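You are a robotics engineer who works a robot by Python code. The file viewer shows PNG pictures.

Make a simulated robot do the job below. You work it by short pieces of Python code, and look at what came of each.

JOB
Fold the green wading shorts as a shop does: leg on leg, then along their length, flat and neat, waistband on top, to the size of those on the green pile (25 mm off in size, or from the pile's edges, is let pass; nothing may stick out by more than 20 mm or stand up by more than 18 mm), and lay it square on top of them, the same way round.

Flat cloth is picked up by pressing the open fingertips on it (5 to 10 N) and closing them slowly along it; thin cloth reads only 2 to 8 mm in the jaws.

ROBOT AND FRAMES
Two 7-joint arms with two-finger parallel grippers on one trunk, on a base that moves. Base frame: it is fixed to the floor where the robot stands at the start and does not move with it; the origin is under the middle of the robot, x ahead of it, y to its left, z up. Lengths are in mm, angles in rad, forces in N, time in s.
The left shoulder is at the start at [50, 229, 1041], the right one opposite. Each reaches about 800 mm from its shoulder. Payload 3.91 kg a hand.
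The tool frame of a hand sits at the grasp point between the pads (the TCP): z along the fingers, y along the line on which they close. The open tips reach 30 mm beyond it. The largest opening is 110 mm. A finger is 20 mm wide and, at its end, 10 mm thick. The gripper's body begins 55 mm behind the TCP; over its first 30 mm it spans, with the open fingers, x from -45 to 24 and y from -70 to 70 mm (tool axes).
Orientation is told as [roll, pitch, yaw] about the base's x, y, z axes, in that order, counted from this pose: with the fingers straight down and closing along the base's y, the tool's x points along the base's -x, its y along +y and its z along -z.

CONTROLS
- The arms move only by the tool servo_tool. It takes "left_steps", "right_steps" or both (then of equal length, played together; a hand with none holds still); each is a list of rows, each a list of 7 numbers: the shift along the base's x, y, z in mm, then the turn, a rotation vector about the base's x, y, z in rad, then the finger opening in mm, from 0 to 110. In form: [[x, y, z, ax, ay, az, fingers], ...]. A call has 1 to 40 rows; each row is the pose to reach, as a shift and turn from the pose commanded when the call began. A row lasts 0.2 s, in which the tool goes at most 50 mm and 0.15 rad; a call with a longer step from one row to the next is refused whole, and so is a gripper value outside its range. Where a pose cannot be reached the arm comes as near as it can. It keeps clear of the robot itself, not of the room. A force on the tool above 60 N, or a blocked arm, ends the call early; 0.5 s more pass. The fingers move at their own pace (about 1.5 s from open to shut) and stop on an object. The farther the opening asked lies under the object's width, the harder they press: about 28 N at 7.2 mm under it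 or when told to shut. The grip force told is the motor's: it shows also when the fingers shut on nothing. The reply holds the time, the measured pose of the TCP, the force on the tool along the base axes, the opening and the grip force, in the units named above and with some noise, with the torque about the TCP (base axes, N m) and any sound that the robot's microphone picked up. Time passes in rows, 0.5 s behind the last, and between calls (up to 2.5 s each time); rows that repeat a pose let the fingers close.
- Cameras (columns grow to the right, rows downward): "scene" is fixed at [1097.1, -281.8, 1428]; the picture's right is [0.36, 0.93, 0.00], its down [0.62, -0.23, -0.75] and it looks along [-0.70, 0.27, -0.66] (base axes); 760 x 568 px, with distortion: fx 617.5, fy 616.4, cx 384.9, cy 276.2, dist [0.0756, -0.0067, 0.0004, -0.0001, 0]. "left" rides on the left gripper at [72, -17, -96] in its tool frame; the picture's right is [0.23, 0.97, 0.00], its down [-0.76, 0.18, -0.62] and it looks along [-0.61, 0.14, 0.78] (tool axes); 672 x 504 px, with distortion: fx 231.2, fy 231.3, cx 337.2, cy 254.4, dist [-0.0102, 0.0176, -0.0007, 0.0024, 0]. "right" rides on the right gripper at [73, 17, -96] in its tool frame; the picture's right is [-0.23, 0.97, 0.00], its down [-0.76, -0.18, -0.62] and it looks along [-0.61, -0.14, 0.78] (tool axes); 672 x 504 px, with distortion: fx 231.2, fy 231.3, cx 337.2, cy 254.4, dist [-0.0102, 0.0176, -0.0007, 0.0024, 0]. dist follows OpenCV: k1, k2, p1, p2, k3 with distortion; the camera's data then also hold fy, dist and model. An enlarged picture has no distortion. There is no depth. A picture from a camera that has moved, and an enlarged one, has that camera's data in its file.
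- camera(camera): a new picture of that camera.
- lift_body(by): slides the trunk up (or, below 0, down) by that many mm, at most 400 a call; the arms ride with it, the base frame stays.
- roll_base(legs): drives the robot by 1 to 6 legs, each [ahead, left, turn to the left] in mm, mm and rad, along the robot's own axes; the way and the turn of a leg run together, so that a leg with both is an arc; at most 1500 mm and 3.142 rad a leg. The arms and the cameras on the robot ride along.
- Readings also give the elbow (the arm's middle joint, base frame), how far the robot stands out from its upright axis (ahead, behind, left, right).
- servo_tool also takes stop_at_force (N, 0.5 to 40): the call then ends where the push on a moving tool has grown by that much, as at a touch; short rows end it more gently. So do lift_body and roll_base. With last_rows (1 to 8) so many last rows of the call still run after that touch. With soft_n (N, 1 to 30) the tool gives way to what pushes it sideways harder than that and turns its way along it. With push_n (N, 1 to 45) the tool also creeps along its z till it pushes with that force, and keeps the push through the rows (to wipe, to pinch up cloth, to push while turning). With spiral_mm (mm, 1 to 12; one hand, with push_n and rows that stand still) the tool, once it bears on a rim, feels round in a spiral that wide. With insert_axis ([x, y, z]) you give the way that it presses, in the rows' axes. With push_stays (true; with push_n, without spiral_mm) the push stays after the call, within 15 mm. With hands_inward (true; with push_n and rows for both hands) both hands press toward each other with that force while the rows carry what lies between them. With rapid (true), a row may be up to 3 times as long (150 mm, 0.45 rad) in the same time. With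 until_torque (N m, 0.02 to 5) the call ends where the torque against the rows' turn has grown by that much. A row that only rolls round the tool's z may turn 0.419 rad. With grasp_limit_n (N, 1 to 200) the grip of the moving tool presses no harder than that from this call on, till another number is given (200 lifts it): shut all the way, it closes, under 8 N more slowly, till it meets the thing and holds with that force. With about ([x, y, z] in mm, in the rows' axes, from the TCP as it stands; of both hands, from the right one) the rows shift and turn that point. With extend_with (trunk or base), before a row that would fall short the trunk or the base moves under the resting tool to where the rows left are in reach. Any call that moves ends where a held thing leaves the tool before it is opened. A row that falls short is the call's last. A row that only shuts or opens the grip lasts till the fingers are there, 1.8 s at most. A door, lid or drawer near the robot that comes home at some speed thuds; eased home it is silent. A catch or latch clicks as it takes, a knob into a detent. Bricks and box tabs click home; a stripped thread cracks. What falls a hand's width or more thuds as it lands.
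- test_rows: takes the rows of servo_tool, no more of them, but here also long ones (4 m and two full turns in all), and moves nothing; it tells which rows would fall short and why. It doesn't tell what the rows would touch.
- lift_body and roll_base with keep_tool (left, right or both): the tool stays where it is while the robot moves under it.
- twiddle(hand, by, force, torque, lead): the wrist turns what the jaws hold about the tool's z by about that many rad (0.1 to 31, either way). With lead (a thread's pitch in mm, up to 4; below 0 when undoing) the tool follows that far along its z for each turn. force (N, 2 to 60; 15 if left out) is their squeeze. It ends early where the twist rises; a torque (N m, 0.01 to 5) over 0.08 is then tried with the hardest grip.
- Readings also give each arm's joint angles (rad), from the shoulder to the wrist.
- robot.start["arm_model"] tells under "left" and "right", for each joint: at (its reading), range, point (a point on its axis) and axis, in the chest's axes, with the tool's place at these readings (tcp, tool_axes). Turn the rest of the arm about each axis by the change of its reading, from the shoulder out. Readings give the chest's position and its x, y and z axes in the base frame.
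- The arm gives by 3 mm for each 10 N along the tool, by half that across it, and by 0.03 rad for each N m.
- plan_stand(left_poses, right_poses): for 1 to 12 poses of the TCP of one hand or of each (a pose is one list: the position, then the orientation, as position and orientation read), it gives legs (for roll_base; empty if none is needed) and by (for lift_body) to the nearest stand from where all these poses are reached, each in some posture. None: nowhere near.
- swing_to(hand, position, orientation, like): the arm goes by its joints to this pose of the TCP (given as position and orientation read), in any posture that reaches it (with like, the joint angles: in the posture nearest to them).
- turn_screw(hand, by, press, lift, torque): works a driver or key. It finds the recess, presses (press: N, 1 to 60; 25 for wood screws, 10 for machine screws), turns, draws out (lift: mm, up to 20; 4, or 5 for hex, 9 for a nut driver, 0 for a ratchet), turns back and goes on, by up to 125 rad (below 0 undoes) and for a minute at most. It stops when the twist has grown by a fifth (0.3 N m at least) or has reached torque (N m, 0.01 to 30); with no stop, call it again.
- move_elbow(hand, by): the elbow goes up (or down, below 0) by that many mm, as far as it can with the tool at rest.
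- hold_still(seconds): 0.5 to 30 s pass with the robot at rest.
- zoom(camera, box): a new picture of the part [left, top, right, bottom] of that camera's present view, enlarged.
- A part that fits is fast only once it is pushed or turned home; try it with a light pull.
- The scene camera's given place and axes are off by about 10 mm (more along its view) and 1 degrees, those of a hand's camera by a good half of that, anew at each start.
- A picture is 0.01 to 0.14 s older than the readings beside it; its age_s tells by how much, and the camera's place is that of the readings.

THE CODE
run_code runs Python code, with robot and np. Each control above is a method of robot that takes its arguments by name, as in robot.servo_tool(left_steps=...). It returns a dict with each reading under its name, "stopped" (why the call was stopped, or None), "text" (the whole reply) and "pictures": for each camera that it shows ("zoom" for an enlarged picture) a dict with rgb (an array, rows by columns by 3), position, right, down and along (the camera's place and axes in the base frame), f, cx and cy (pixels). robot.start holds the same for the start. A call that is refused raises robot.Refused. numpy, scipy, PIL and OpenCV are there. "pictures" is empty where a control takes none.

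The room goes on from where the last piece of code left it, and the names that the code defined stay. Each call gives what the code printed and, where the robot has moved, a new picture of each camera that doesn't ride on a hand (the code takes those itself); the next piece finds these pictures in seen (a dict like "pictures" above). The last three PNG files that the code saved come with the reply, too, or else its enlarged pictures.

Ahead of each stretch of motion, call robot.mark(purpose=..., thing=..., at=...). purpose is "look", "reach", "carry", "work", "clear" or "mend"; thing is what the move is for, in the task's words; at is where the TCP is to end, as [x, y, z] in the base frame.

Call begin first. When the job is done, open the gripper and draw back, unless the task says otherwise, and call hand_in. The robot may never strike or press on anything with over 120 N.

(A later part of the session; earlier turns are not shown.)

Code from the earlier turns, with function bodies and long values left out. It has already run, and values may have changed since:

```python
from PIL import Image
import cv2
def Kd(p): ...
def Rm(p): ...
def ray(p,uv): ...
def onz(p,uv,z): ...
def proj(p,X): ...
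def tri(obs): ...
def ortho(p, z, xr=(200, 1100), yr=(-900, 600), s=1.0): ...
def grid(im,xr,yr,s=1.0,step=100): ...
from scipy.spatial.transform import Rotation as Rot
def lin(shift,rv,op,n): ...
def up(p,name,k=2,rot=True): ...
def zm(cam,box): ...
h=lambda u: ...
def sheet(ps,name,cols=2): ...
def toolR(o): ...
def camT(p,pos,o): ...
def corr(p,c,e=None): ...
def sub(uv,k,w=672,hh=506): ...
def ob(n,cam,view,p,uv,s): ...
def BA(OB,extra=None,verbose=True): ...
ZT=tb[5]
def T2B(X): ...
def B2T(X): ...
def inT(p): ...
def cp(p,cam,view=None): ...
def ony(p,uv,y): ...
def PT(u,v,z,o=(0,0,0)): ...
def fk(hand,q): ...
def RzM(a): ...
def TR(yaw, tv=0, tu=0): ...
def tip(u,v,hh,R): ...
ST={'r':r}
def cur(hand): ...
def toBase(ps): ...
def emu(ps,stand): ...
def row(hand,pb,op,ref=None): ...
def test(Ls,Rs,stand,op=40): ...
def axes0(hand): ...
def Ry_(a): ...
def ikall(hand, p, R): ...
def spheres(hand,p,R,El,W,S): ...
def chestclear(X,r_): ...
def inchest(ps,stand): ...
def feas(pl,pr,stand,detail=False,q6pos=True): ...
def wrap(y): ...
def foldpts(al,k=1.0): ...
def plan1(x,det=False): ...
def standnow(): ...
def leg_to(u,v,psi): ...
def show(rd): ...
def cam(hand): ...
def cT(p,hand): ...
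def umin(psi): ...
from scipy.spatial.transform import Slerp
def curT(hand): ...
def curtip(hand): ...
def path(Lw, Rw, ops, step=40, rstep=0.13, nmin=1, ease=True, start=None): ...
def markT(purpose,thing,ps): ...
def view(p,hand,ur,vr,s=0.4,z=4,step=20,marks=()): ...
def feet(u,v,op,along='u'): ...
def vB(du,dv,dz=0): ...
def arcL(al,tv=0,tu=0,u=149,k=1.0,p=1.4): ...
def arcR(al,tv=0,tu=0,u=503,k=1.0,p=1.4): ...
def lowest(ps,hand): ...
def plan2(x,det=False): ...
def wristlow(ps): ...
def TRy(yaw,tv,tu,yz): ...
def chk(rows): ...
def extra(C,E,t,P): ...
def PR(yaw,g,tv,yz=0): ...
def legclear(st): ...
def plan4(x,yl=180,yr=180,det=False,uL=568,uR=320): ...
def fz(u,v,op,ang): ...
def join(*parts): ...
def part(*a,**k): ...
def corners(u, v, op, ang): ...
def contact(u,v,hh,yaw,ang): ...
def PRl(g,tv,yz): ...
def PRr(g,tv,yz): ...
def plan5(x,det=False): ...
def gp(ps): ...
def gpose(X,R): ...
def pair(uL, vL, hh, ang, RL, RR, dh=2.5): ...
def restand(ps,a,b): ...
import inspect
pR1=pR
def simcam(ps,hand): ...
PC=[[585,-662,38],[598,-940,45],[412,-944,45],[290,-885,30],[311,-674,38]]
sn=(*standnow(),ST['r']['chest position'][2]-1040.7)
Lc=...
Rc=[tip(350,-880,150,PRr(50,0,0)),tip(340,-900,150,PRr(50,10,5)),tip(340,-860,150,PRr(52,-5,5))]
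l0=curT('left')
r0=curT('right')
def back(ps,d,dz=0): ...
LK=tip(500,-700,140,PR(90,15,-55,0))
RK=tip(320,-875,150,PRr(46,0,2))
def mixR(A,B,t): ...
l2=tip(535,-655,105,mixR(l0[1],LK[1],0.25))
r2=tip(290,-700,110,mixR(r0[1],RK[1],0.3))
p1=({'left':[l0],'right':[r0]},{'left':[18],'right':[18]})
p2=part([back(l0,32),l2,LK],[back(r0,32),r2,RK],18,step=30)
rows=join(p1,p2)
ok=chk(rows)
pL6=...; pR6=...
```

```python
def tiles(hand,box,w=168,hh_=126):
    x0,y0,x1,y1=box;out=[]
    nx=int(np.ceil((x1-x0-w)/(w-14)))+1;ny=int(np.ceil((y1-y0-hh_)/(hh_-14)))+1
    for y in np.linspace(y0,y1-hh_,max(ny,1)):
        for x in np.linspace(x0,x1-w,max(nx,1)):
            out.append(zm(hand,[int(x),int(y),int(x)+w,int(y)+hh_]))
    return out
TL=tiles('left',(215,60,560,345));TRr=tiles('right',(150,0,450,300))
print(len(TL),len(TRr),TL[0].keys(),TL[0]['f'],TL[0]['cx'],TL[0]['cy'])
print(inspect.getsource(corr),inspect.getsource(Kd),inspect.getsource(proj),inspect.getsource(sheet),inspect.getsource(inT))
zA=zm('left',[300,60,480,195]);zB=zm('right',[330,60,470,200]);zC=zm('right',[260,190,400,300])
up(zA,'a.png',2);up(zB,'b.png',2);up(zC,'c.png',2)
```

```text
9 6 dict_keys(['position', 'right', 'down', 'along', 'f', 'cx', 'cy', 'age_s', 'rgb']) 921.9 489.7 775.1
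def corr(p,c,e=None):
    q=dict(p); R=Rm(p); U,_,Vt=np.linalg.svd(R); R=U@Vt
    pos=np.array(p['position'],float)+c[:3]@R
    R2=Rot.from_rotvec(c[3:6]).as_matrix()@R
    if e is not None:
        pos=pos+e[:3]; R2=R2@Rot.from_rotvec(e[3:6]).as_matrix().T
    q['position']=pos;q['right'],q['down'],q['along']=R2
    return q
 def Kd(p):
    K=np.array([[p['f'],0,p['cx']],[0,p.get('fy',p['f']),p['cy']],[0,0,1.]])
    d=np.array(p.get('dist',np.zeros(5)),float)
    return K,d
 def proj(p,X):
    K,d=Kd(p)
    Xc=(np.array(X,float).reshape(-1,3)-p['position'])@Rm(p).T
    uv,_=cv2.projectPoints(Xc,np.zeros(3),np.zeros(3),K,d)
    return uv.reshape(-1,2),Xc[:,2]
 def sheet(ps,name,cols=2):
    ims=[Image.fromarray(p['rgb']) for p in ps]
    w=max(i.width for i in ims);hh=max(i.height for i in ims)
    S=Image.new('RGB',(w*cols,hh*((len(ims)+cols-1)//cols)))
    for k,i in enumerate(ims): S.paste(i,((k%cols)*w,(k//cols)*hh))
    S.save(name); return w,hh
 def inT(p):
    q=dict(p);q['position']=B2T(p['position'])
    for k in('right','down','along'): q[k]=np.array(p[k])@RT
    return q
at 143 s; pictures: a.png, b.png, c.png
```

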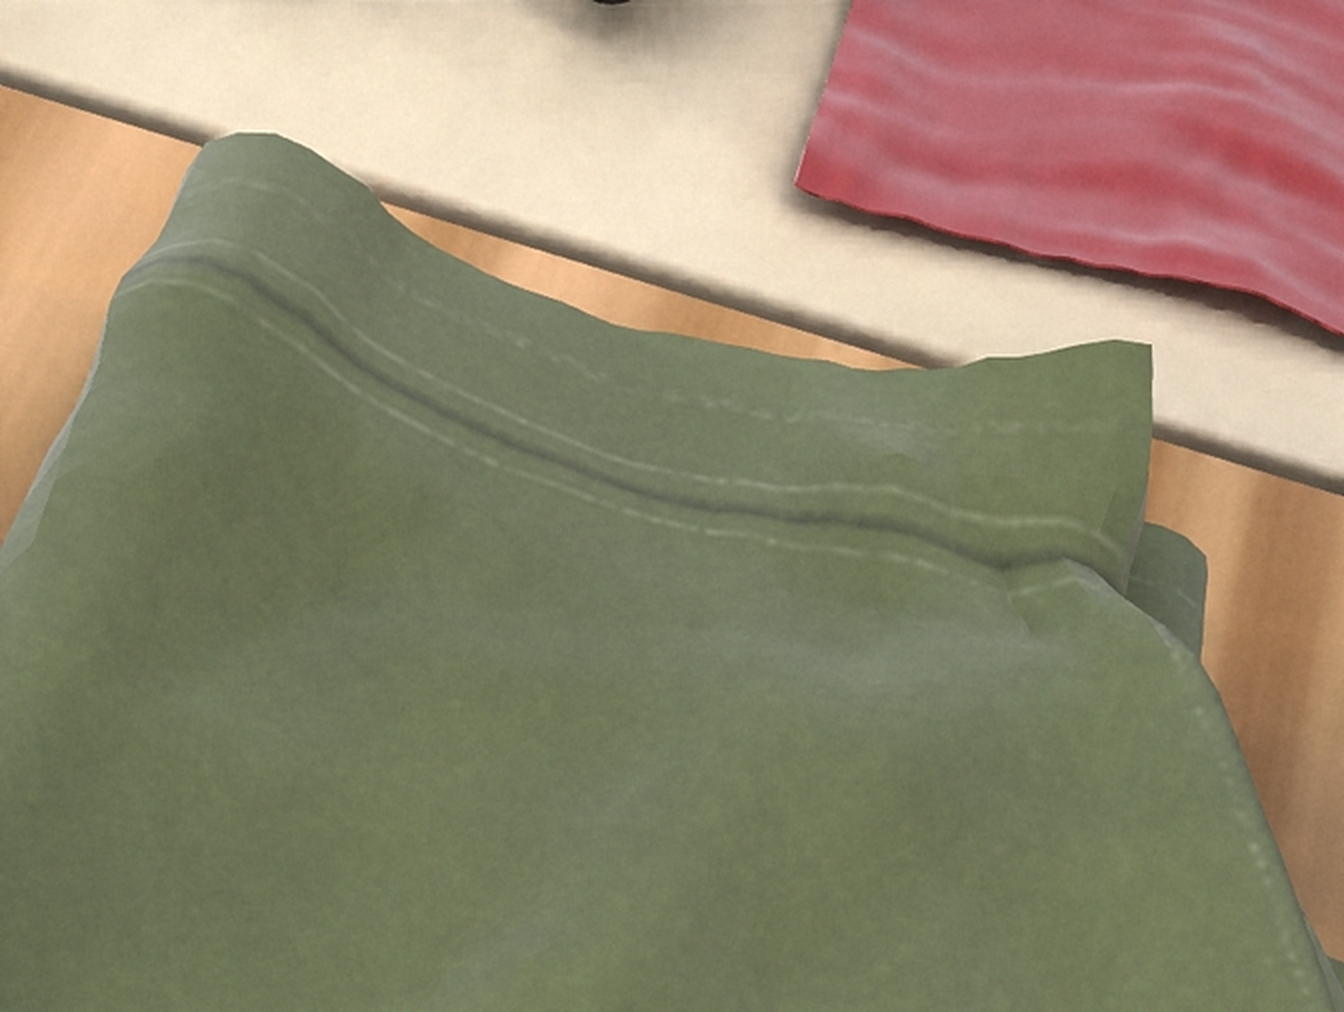

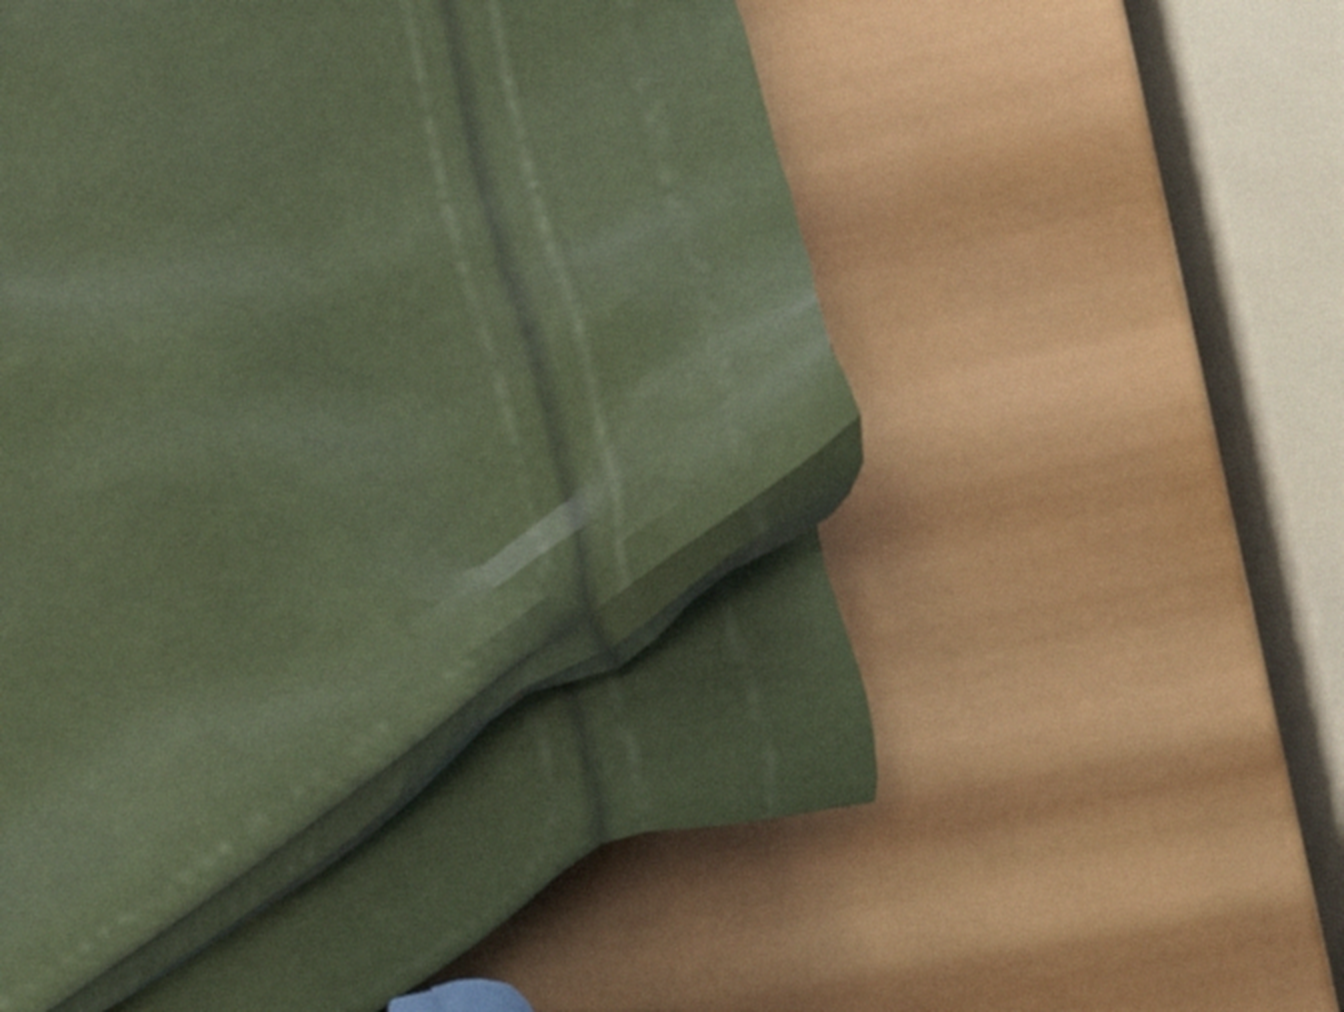

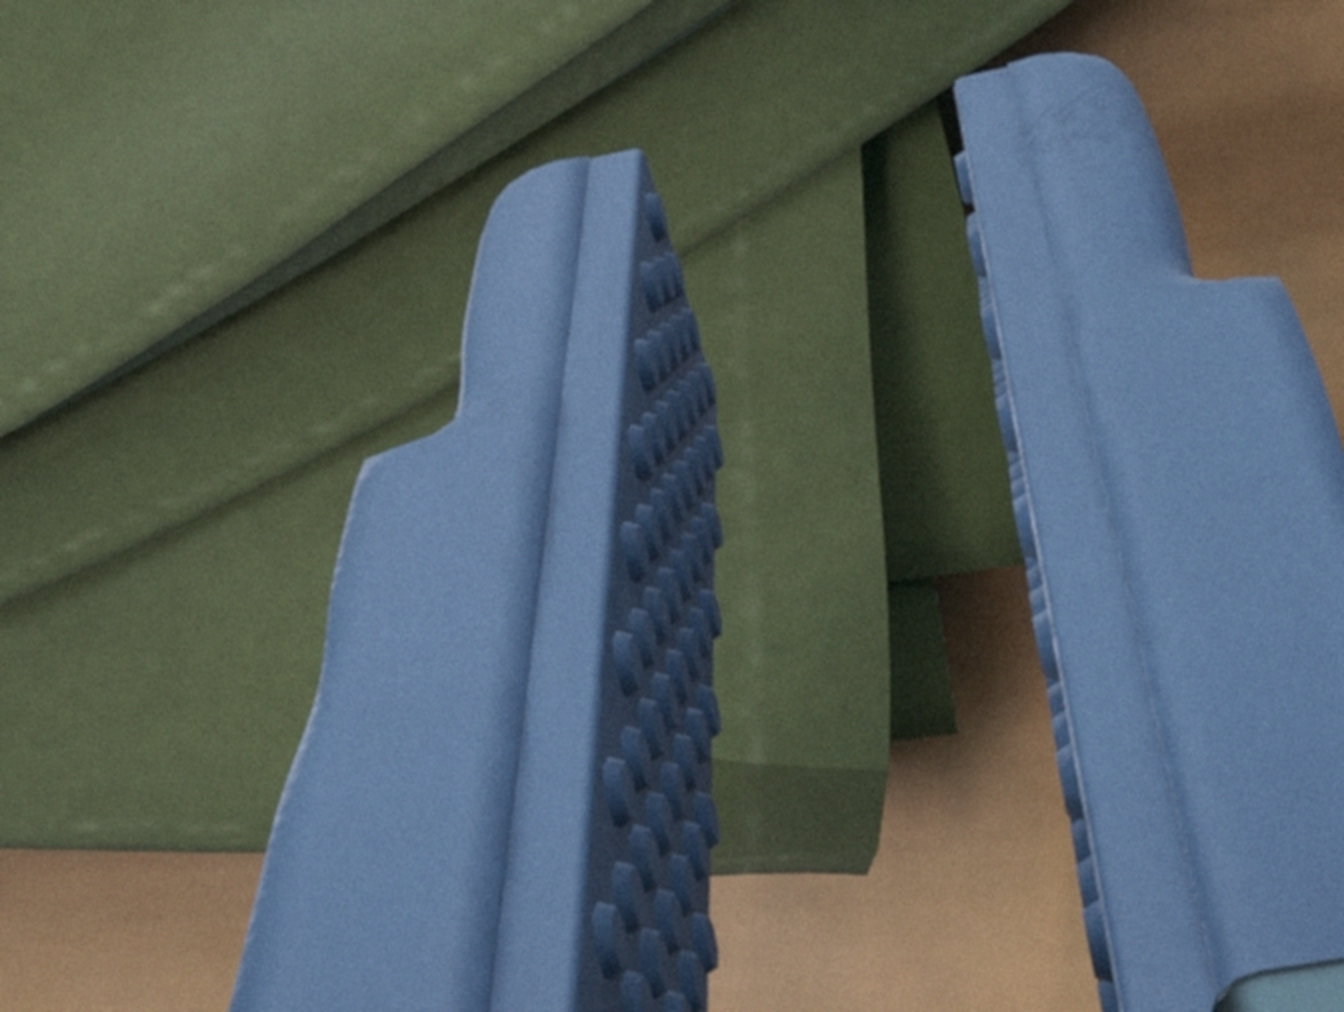

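```python
def T2(*obs):
    X,r=tri([(cT(p,hd),uv) for p,hd,uv in obs]); return (X-[0,0,ZT]).round(1),r
hh2=lambda x,y:((x-0.5)/2,(y-0.5)/2)
print('red corner',T2((zA,'left',hh2(797,184)),(pR6,'right',hh2(1010,156))))
print('top waist corner',T2((zA,'left',hh2(1152,346)),(zB,'right',hh2(862,455))), T2((zA,'left',hh2(1118,340)),(zB,'right',hh2(860,415))))
print('lower waist corner',T2((zA,'left',hh2(1207,556)),(zB,'right',hh2(876,797))))
print('seam kink',T2((zA,'left',hh2(1005,568)),(zB,'right',hh2(575,505))))
print('far fold corner',T2((pL6,'left',hh2(472,535)),(pR6,'right',hh2(342,118))))
def mosaic(T,hand):
    # merge zoom tiles into one pinhole picture
    f=T[0]['f'];Cc=[cT(t,hand) for t in T]
    x0=min(-t['cx']*f/t['f'] for t in T);x1=max((t['rgb'].shape[1]-t['cx'])*f/t['f'] for t in T)
    y0=min(-t['cy']*f/t['f'] for t in T);y1=max((t['rgb'].shape[0]-t['cy'])*f/t['f'] for t in T)
    Wd,Hd=int(x1-x0),int(y1-y0);acc=np.zeros((Hd,Wd,3),'f4');wt=np.zeros((Hd,Wd),'f4');bp=np.zeros((Hd,Wd),'f4')
    for t in T:
        k=f/t['f'];M=np.array([[k,0,-t['cx']*k-x0],[0,k,-t['cy']*k-y0]])
        im=t['rgb'].astype('f4');g=np.log(im.mean(2)+5);b=cv2.GaussianBlur(g,(0,0),1.3)-cv2.GaussianBlur(g,(0,0),7)
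        hh_,w_=g.shape;w=np.minimum.outer(np.minimum(np.arange(hh_),np.arange(hh_)[::-1]),np.minimum(np.arange(w_),np.arange(w_)[::-1])).astype('f4').clip(0,40)+0.01
        w=cv2.warpAffine(w,M,(Wd,Hd));acc+=cv2.warpAffine(im,M,(Wd,Hd),borderMode=cv2.BORDER_REPLICATE)*w[...,None];bp+=cv2.warpAffine(b,M,(Wd,Hd),borderMode=cv2.BORDER_REPLICATE)*w;wt+=w
    q={k:Cc[0][k] for k in('position','right','down','along')};q.update(f=f,cx=-x0,cy=-y0)
    q['rgb']=(acc/np.maximum(wt,1e-6)[...,None]).astype('u1');q['bp']=bp/np.maximum(wt,1e-6);q['ok']=(wt>1).astype('f4')
    return q
ML=mosaic(TL,'left');MR=mosaic(TRr,'right')
print(ML['rgb'].shape,MR['rgb'].shape)
Image.fromarray(ML['rgb']).save('a.png');Image.fromarray(MR['rgb']).save('b.png')
def warp(q,key,z,ur,vr,s,off=(0,0)):
    us=np.arange(ur[1],ur[0],-s);vs=np.arange(vr[1],vr[0],-s);VV,UU=np.meshgrid(vs,us)
    X=(np.stack([UU+off[0],VV+off[1],np.broadcast_to(ZT+z,UU.shape)],-1)-q['position'])@Rm(q).T
    return cv2.remap(q[key],(q['f']*X[...,0]/X[...,2]+q['cx']).astype('f4'),(q['f']*X[...,1]/X[...,2]+q['cy']).astype('f4'),cv2.INTER_LINEAR)
a=warp(ML,'bp',42,(260,620),(-980,-640),0.4);b=warp(MR,'bp',42,(260,620),(-980,-640),0.4)
Image.fromarray((128+np.hstack([a,b])*4000).clip(0,255).astype('u1')).save('c.png')
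```

```text
red corner (array([  488.4, -1058.8,     0.4]), [2.0, 2.0])
top waist corner (array([ 419.7, -951.1,   61.5]), [0.0, 0.0]) (array([ 425.5, -951.8,   60.7]), [0.4, 0.4])
lower waist corner (array([ 389.2, -955.3,   24.2]), [0.1, 0.1])
seam kink (array([ 431.1, -915.4,   44.5]), [1.7, 1.7])
far fold corner (array([ 586.4, -667.9,   50.1]), [0.5, 0.5])
(1139, 1372, 3) (1189, 1204, 3)
at 143 s; pictures: a.png, b.png, c.png
```

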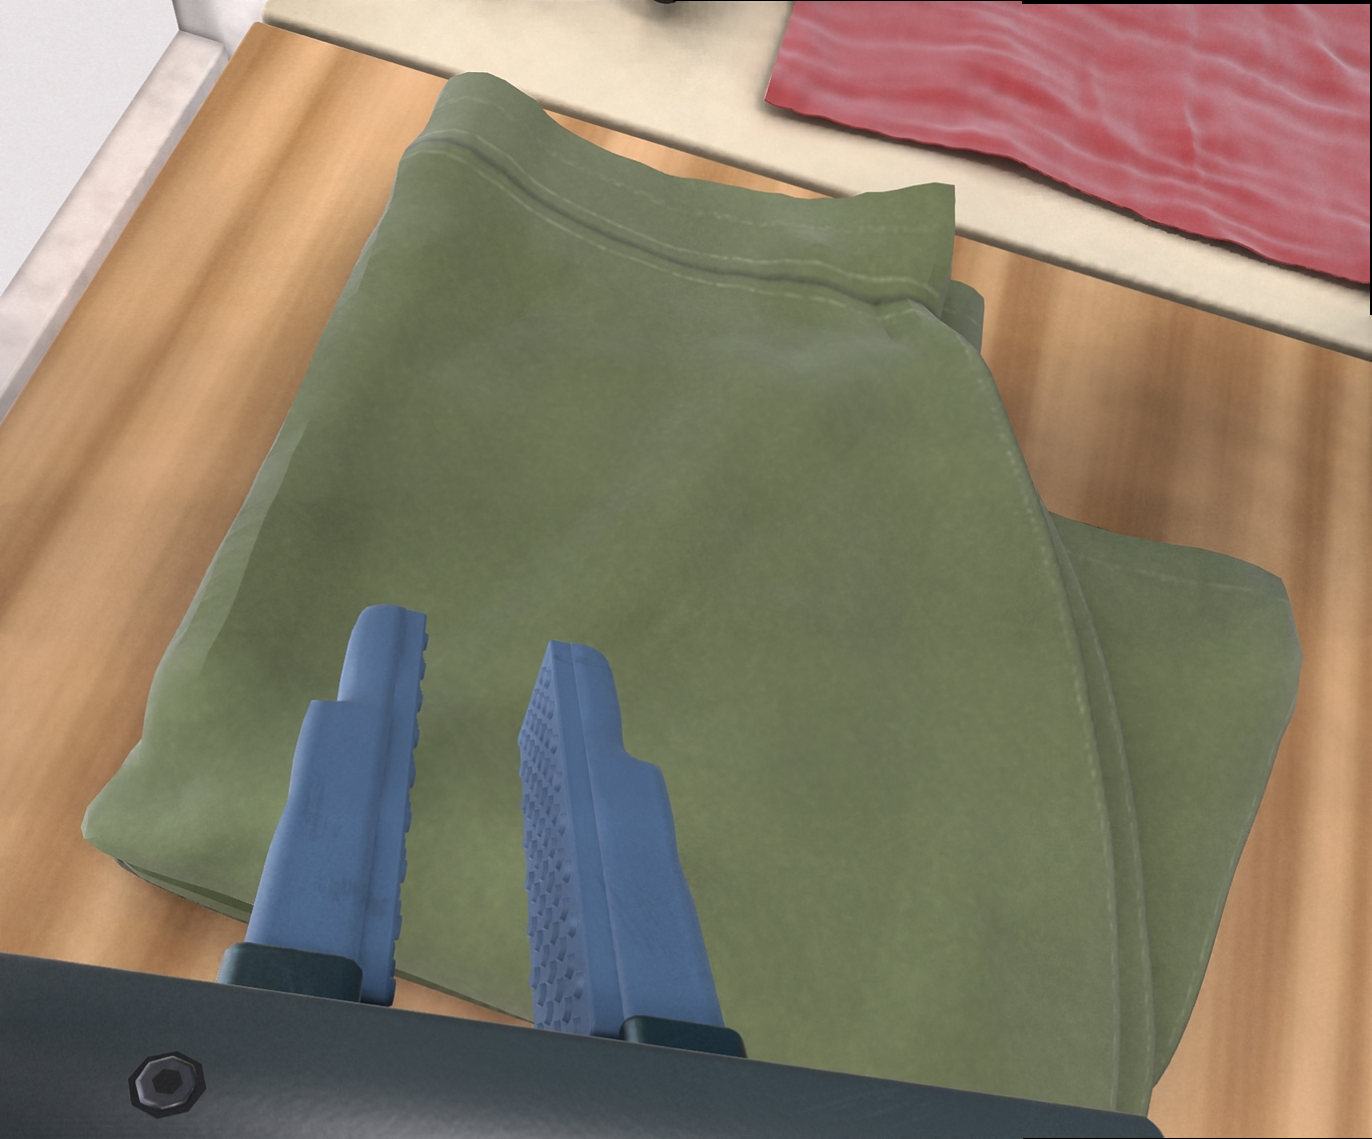

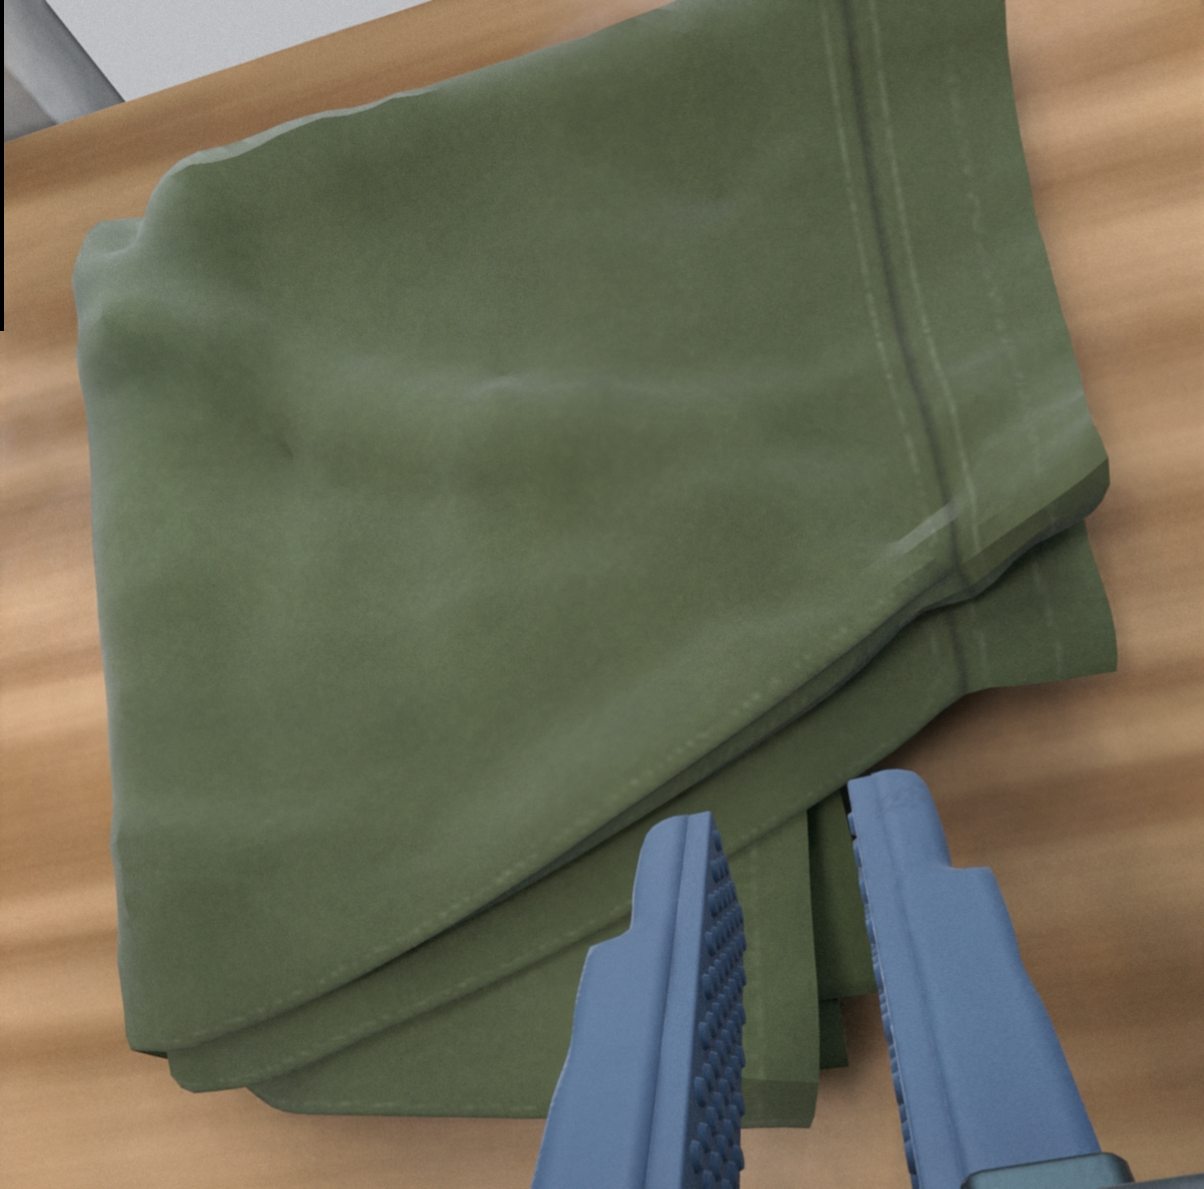

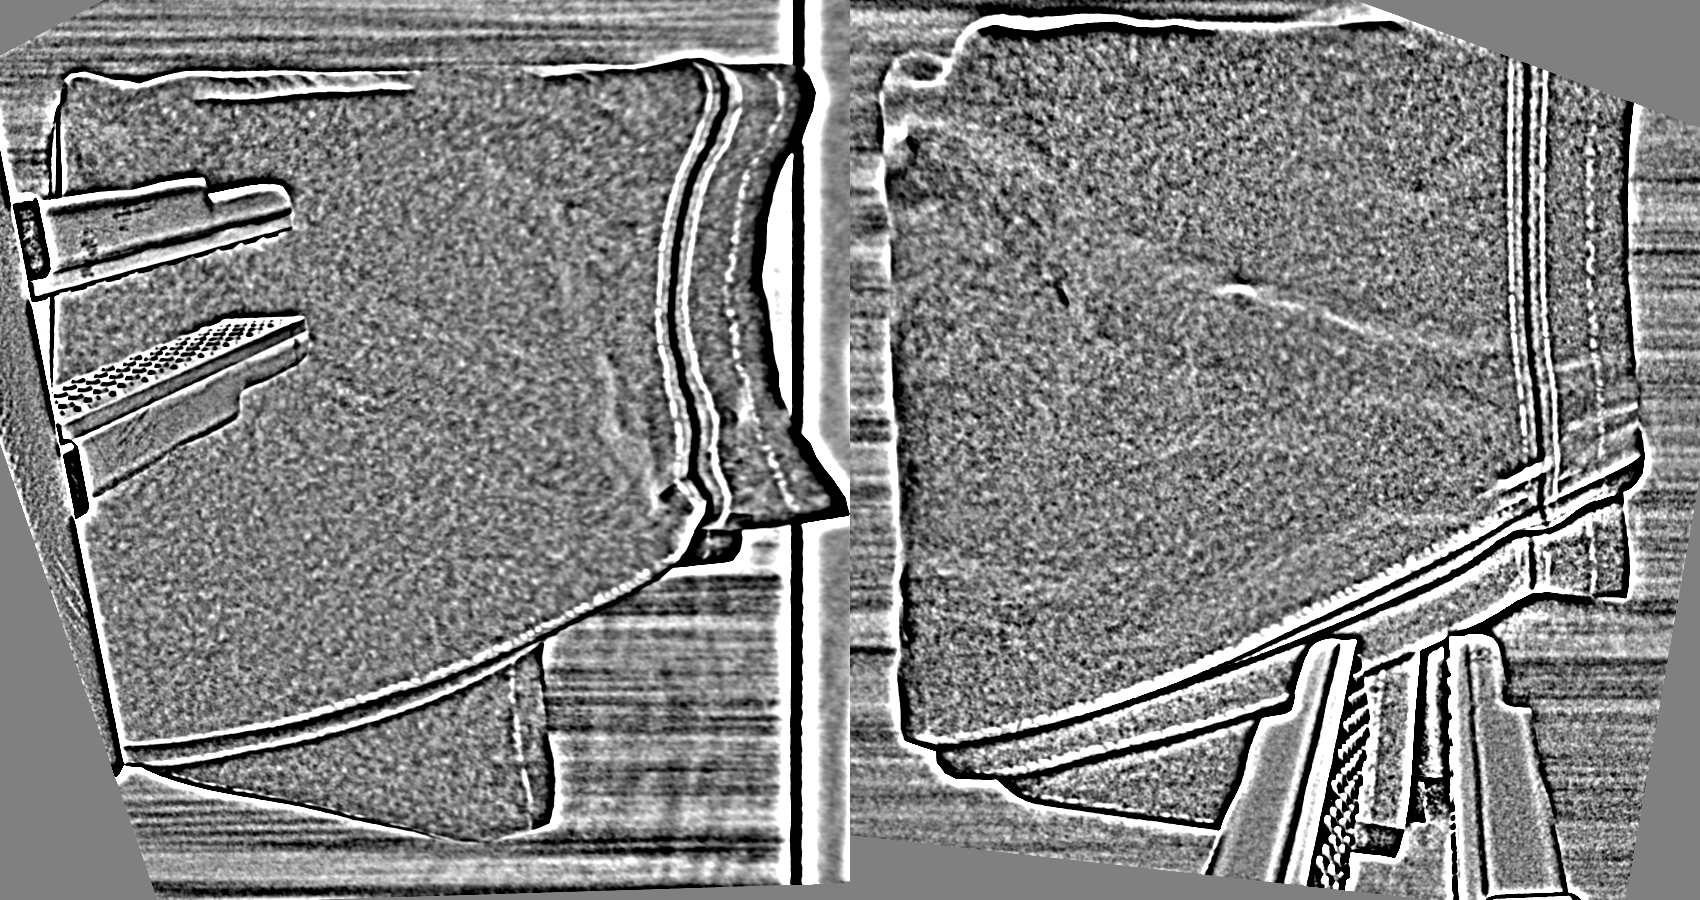

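```python
def sweep(A,B,ur,vr,zs,s=0.6,sig=9,offs=(0,),zb=None):
    bl=(B['position']-A['position'])[:2];bl/=np.linalg.norm(bl);pn=np.array([-bl[1],bl[0]])
    A=dict(A);B=dict(B)
    for Q in(A,B):
        sd=np.sqrt(cv2.GaussianBlur(Q['bp']**2,(0,0),5))+0.002;Q['n']=(Q['bp']/sd*Q['ok']).astype('f4')
    G=lambda x:cv2.GaussianBlur(x,(0,0),sig)
    res=[]
    for z in zs:
        zz=z if zb is None else zb+z
        a=warp(A,'n',zz,ur,vr,s);aa=G(a*a);r=[]
        for o in offs:
            b=warp(B,'n',zz,ur,vr,s,pn*o);r.append((G(a*b)/np.sqrt(aa*G(b*b)+1e-4))[::4,::4])
        res.append(r)
    return np.array(res)
import time;t0=time.time()
ur=(260,620);vr=(-980,-640);zs=np.arange(20,72,0.6);offs=np.arange(-5,5.1,1.0)
S=sweep(ML,MR,ur,vr,zs,offs=offs,sig=10);print(S.shape,time.time()-t0)
m=S.max(0)
print([ (o,round(float(m[i,30:90,40:100].mean()),3)) for i,o in enumerate(offs)])
import matplotlib;matplotlib.use('Agg');import matplotlib.pyplot as plt
```

```text
(87, 11, 150, 142) 22.465006113052368
[(np.float64(-5.0), 0.163), (np.float64(-4.0), 0.162), (np.float64(-3.0), 0.164), (np.float64(-2.0), 0.161), (np.float64(-1.0), 0.163), (np.float64(0.0), 0.16), (np.float64(1.0), 0.172), (np.float64(2.0), 0.2), (np.float64(3.0), 0.214), (np.float64(4.0), 0.236), (np.float64(5.0), 0.212)]
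Traceback (most recent call last):
  File "code89", line 20, in <module>
    import matplotlib;matplotlib.use('Agg');import matplotlib.pyplot as plt
    ^^^^^^^^^^^^^^^^^
ModuleNotFoundError: No module named 'matplotlib'
at 143 s; pictures: none, as the robot has not moved
```

```python
def hmapimg(Hh,Q,ur,vr,s,lo=20,hi=70,qmin=0.2,base=None):
    im=cv2.applyColorMap(((Hh-lo)/(hi-lo)*255).clip(0,255).astype('u1'),cv2.COLORMAP_TURBO)[...,::-1].copy();im[Q<qmin]=40
    k=s/0.4;im=cv2.resize(im,None,fx=k,fy=k,interpolation=cv2.INTER_NEAREST)
    im=grid(im,ur,vr,0.4,20)
    for u in range(ur[0]+10,ur[1],20):
        for v in range(vr[0]+10,vr[1],20):
            i=int((ur[1]-u)/s);j=int((vr[1]-v)/s)
            if i<Hh.shape[0] and j<Hh.shape[1] and Q[i,j]>=qmin: cv2.putText(im,'%d'%round(Hh[i,j]),(int((vr[1]-v)/0.4)-10,int((ur[1]-u)/0.4)+5),0,0.5,(0,0,0),2)
    return im
offs=np.arange(1,6.6,0.5)
S=sweep(ML,MR,ur,vr,zs,offs=offs,sig=9)
m=S.max(0);bo=offs[m.argmax(0)];q=m.max(0)
ii,jj=np.where(q>0.33);Af=np.c_[np.ones(len(ii)),ii,jj]
w=np.ones(len(ii))
for it in range(10):
    cf=np.linalg.lstsq(Af*w[:,None],bo[ii,jj]*w,rcond=None)[0];w=1/np.sqrt(1+((Af@cf-bo[ii,jj])/0.4)**2)
print(cf,len(ii))
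I,J=np.indices(q.shape);of=cf[0]+cf[1]*I+cf[2]*J
wo=np.exp(-((offs[:,None,None]-of)/0.6)**2);V=(S*wo).sum(1)/wo.sum(0)
def sgm(V,P1=0.03,P2=0.5):
    Cc=-V.transpose(1,2,0);tot=np.zeros_like(Cc);n=Cc.shape[2];Pm=np.minimum(P1*np.abs(np.arange(n)[:,None]-np.arange(n)),P2)
    for ax in(0,1):
        for fl in(1,-1):
            c=np.moveaxis(Cc,ax,0)[::fl];L=np.zeros_like(c);L[0]=c[0]
            for i in range(1,len(c)):
                p=L[i-1]-L[i-1].min(1,keepdims=True);L[i]=c[i]+(p[:,:,None]+Pm[None]).min(1)
            tot+=np.moveaxis(L[::fl],0,ax)
    k=tot.argmin(2);return k,np.take_along_axis(-Cc,k[...,None],2)[...,0]
k,Q=sgm(V,0.04,1.5);Hh=zs[k]
Image.fromarray(hmapimg(Hh,Q,ur,vr,2.4,qmin=0.12)).save('a.png')
```

```text
[ 3.8699 -0.0351  0.0269] 7908
at 143 s; pictures: a.png
```

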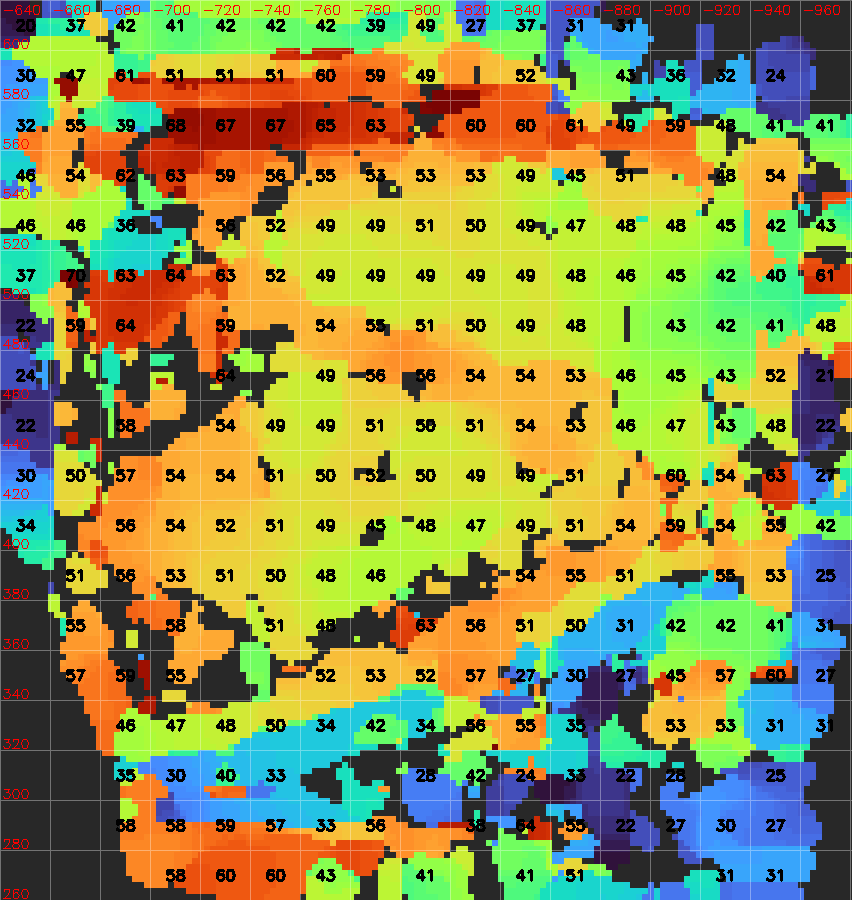

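```python
print('pile waist corner',(onz(cT(pR1,'right'),[hh2(552,518)],ZT+14)-[0,0,ZT]).round())
```

```text
pile waist corner [[ 294. -872.   14.]]
at 143 s; pictures: none, as the robot has not moved
```

```python
for s in [(-184,-613,20,125),(-190,-600,25,125),(-172,-640,15,125),(-184,-640,20,125),(-184,-640,20,40)]:
    lp=tip(420,-600,140,PR(90,25,-55,-10))
    print(s,'umin',round(umin(s[2])),'leg',round(legclear(s)),'L',feas(lp,tip(580,-900,35,PRr(25,0,2.5)),s,True)[1]['L'])
    for g in (10,15,20,25):
        print('  g',g,[round(feas(lp,tip(580,v,35,PRr(g,0,2.5)),s)) for v in(-690,-770,-850,-925)])
    print('  fold',[[round(feas(restand(curT('left'),standnow(),s),tip(u,-682,35,PR(yw,g,0,3)),s)) for u,g in((340,0),(440,0),(540,15))] for yw in (90,270)],'waist',round(feas(lp,tip(425,-935,35,PRr(0,0,0)),s)))
```

```text
(-184, -613, 20, 125) umin -179 leg 234 L 24
  g 10 [-24, -14, -14, -23]
  g 15 [3, 14, 14, 4]
  g 20 [20, 24, 24, 20]
  g 25 [24, 24, 24, 24]
  fold [[69, 82, 40], [89, 82, 40]] waist 24
Traceback (most recent call last):
  File "code92", line 3, in <module>
    print(s,'umin',round(umin(s[2])),'leg',round(legclear(s)),'L',feas(lp,tip(580,-900,35,PRr(25,0,2.5)),s,True)[1]['L'])
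                                                                  ~~~~~~~~~~~~~~~~~~~~~~~~~~~~~~~~~~~~~~~~~~~~~~~~~^^^^^
TypeError: string indices must be integers, not 'str'
at 143 s; pictures: none, as the robot has not moved
```

```python
RF=PR(90,0,0,3)
A0=tip(440,-680,72,RF)
print([round(feas(tip(u,-680+(u-440)*0.055,35,RF),curT('right'),sn)) for u in(340,400,440,470)], round(feas(A0,curT('right'),sn)))
rows=path([A0],None,{'left':[18,30]},step=35)
t=robot.test_rows(**rows)['text'];print(t)
if t.startswith('every'):
    markT('work','green wading shorts',tip(440,-680,36,RF))
    robot.servo_tool(**rows)
    r=robot.servo_tool(left_steps=[[0,0,-5*i,0,0,0,30] for i in range(1,10)],stop_at_force=15)
    show(r)
    pR=cam('right');pL=cam('left');up(pR,'b.png',2);up(pL,'a.png',2)
```

```text
[77, 72, 39, 13] 45
every row is in reach
t 147.8 stopped None stand [-184.5 -613.3  -21.5] chest z 1166.4
left tip [ 440.9 -680.9   31.1] z [ 0.01 -0.   -1.  ] y [-1.   -0.05 -0.  ] op 30.2 gf 0.1 F [-0.1, -0.6, 7.6] q [ 1.53  0.26 -2.02  0.83 -1.28  1.2  -0.62]
right tip [ 318.3 -874.2  149.4] z [ 0.71  0.03 -0.7 ] y [ 0.04 -1.   -0.01] op 18.0 gf 0.0 F [-0.9, -1.7, 1.7] q [ 1.6   0.61 -1.83  1.87 -2.38  0.89  1.21]
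  > left joints allow a turn about the tool's z of: [2.269, -3.665]
  > stands out: [680.0, 300.0, 360.0, 460.0]
  > stops so far: 1
at 148 s; pictures: scene, b.png, a.png
```

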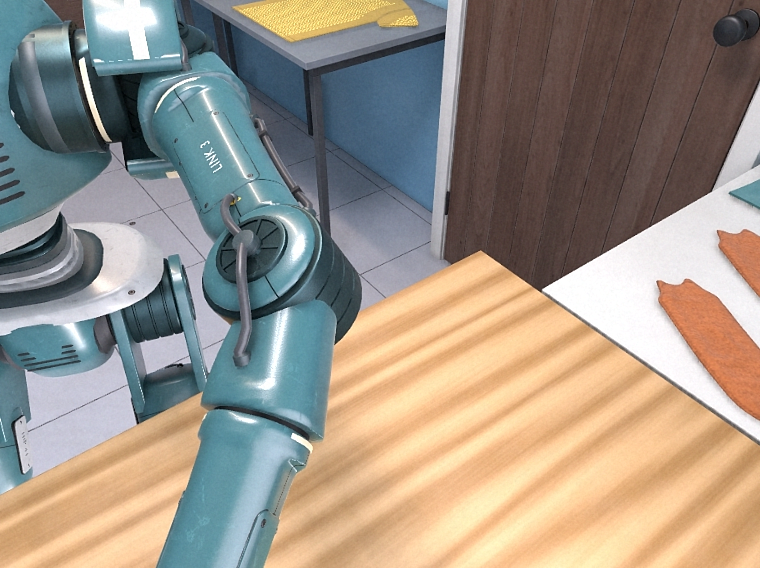

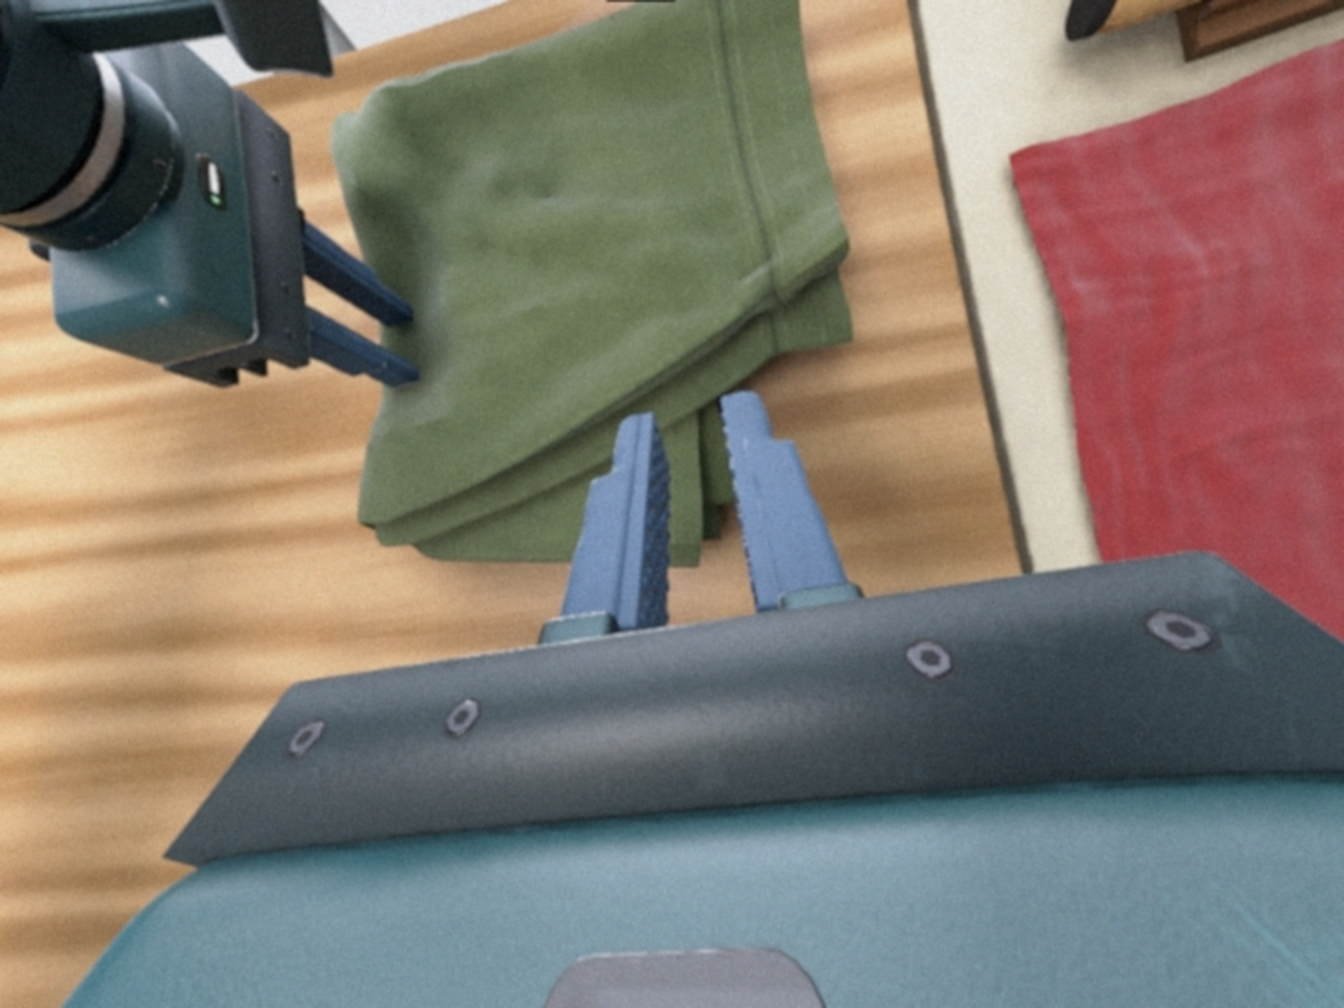

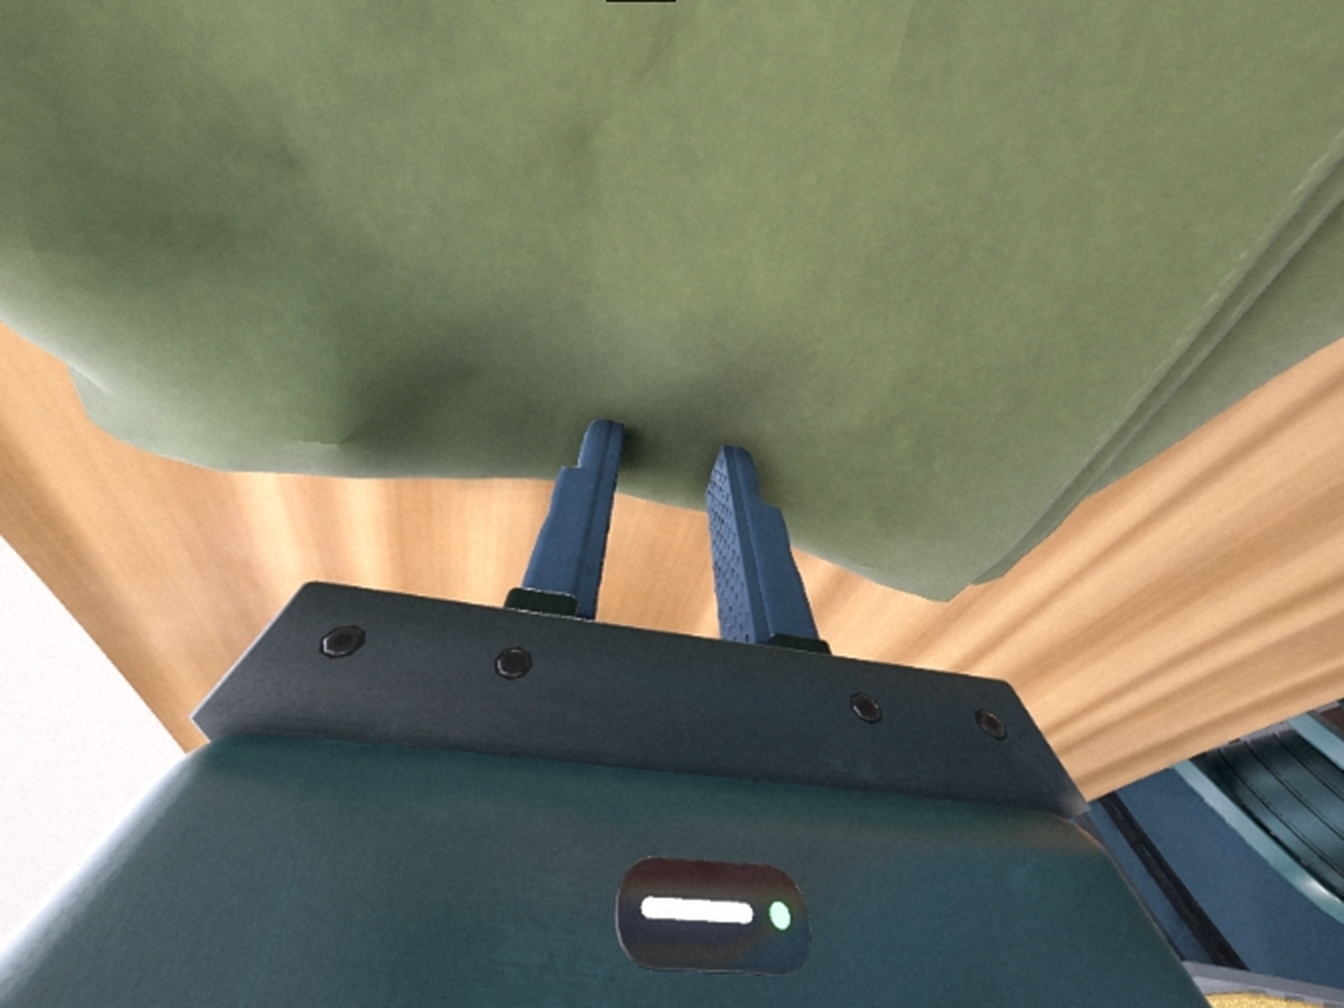

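```python
pRpress=pR
rows=path([tip(436,-681,62,RF),tip(400,-683,78,RF),tip(362,-685,72,RF)],None,{'left':30},step=30)
markT('work','green wading shorts',tip(362,-685,72,RF))
show(robot.servo_tool(**rows))
pR=cam('right');pL=cam('left');pR7=pR
def edgecmp(ps,box,k=4):
    ims=[cv2.resize(p['rgb'][box[1]:box[3],box[0]:box[2]],None,fx=k,fy=k,interpolation=cv2.INTER_CUBIC) for p in ps]
    return np.hstack(ims)
Image.fromarray(edgecmp([pR6,pRpress,pR7],(140,20,260,300))).save('b.png');up(pL,'a.png',2)
```

```text
t 149.2 stopped None stand [-184.5 -613.3  -21.5] chest z 1165.0
left tip [ 361.6 -684.2   68. ] z [-0.  0. -1.] y [-1.   -0.05  0.  ] op 30.5 gf 0.0 F [-0.1, 0.1, -0.1] q [ 1.72  0.4  -2.09  1.34 -1.32  1.16 -0.29]
right tip [ 319.2 -874.1  149.3] z [ 0.71  0.03 -0.7 ] y [ 0.04 -1.   -0.01] op 18.0 gf 0.0 F [-1.0, -2.0, 1.7] q [ 1.6   0.61 -1.83  1.87 -2.37  0.89  1.21]
  > left joints allow a turn about the tool's z of: [2.618, -3.491]
  > stands out: [600.0, 300.0, 400.0, 460.0]
  > stops so far: 1
at 149 s; pictures: scene, b.png, a.png
```

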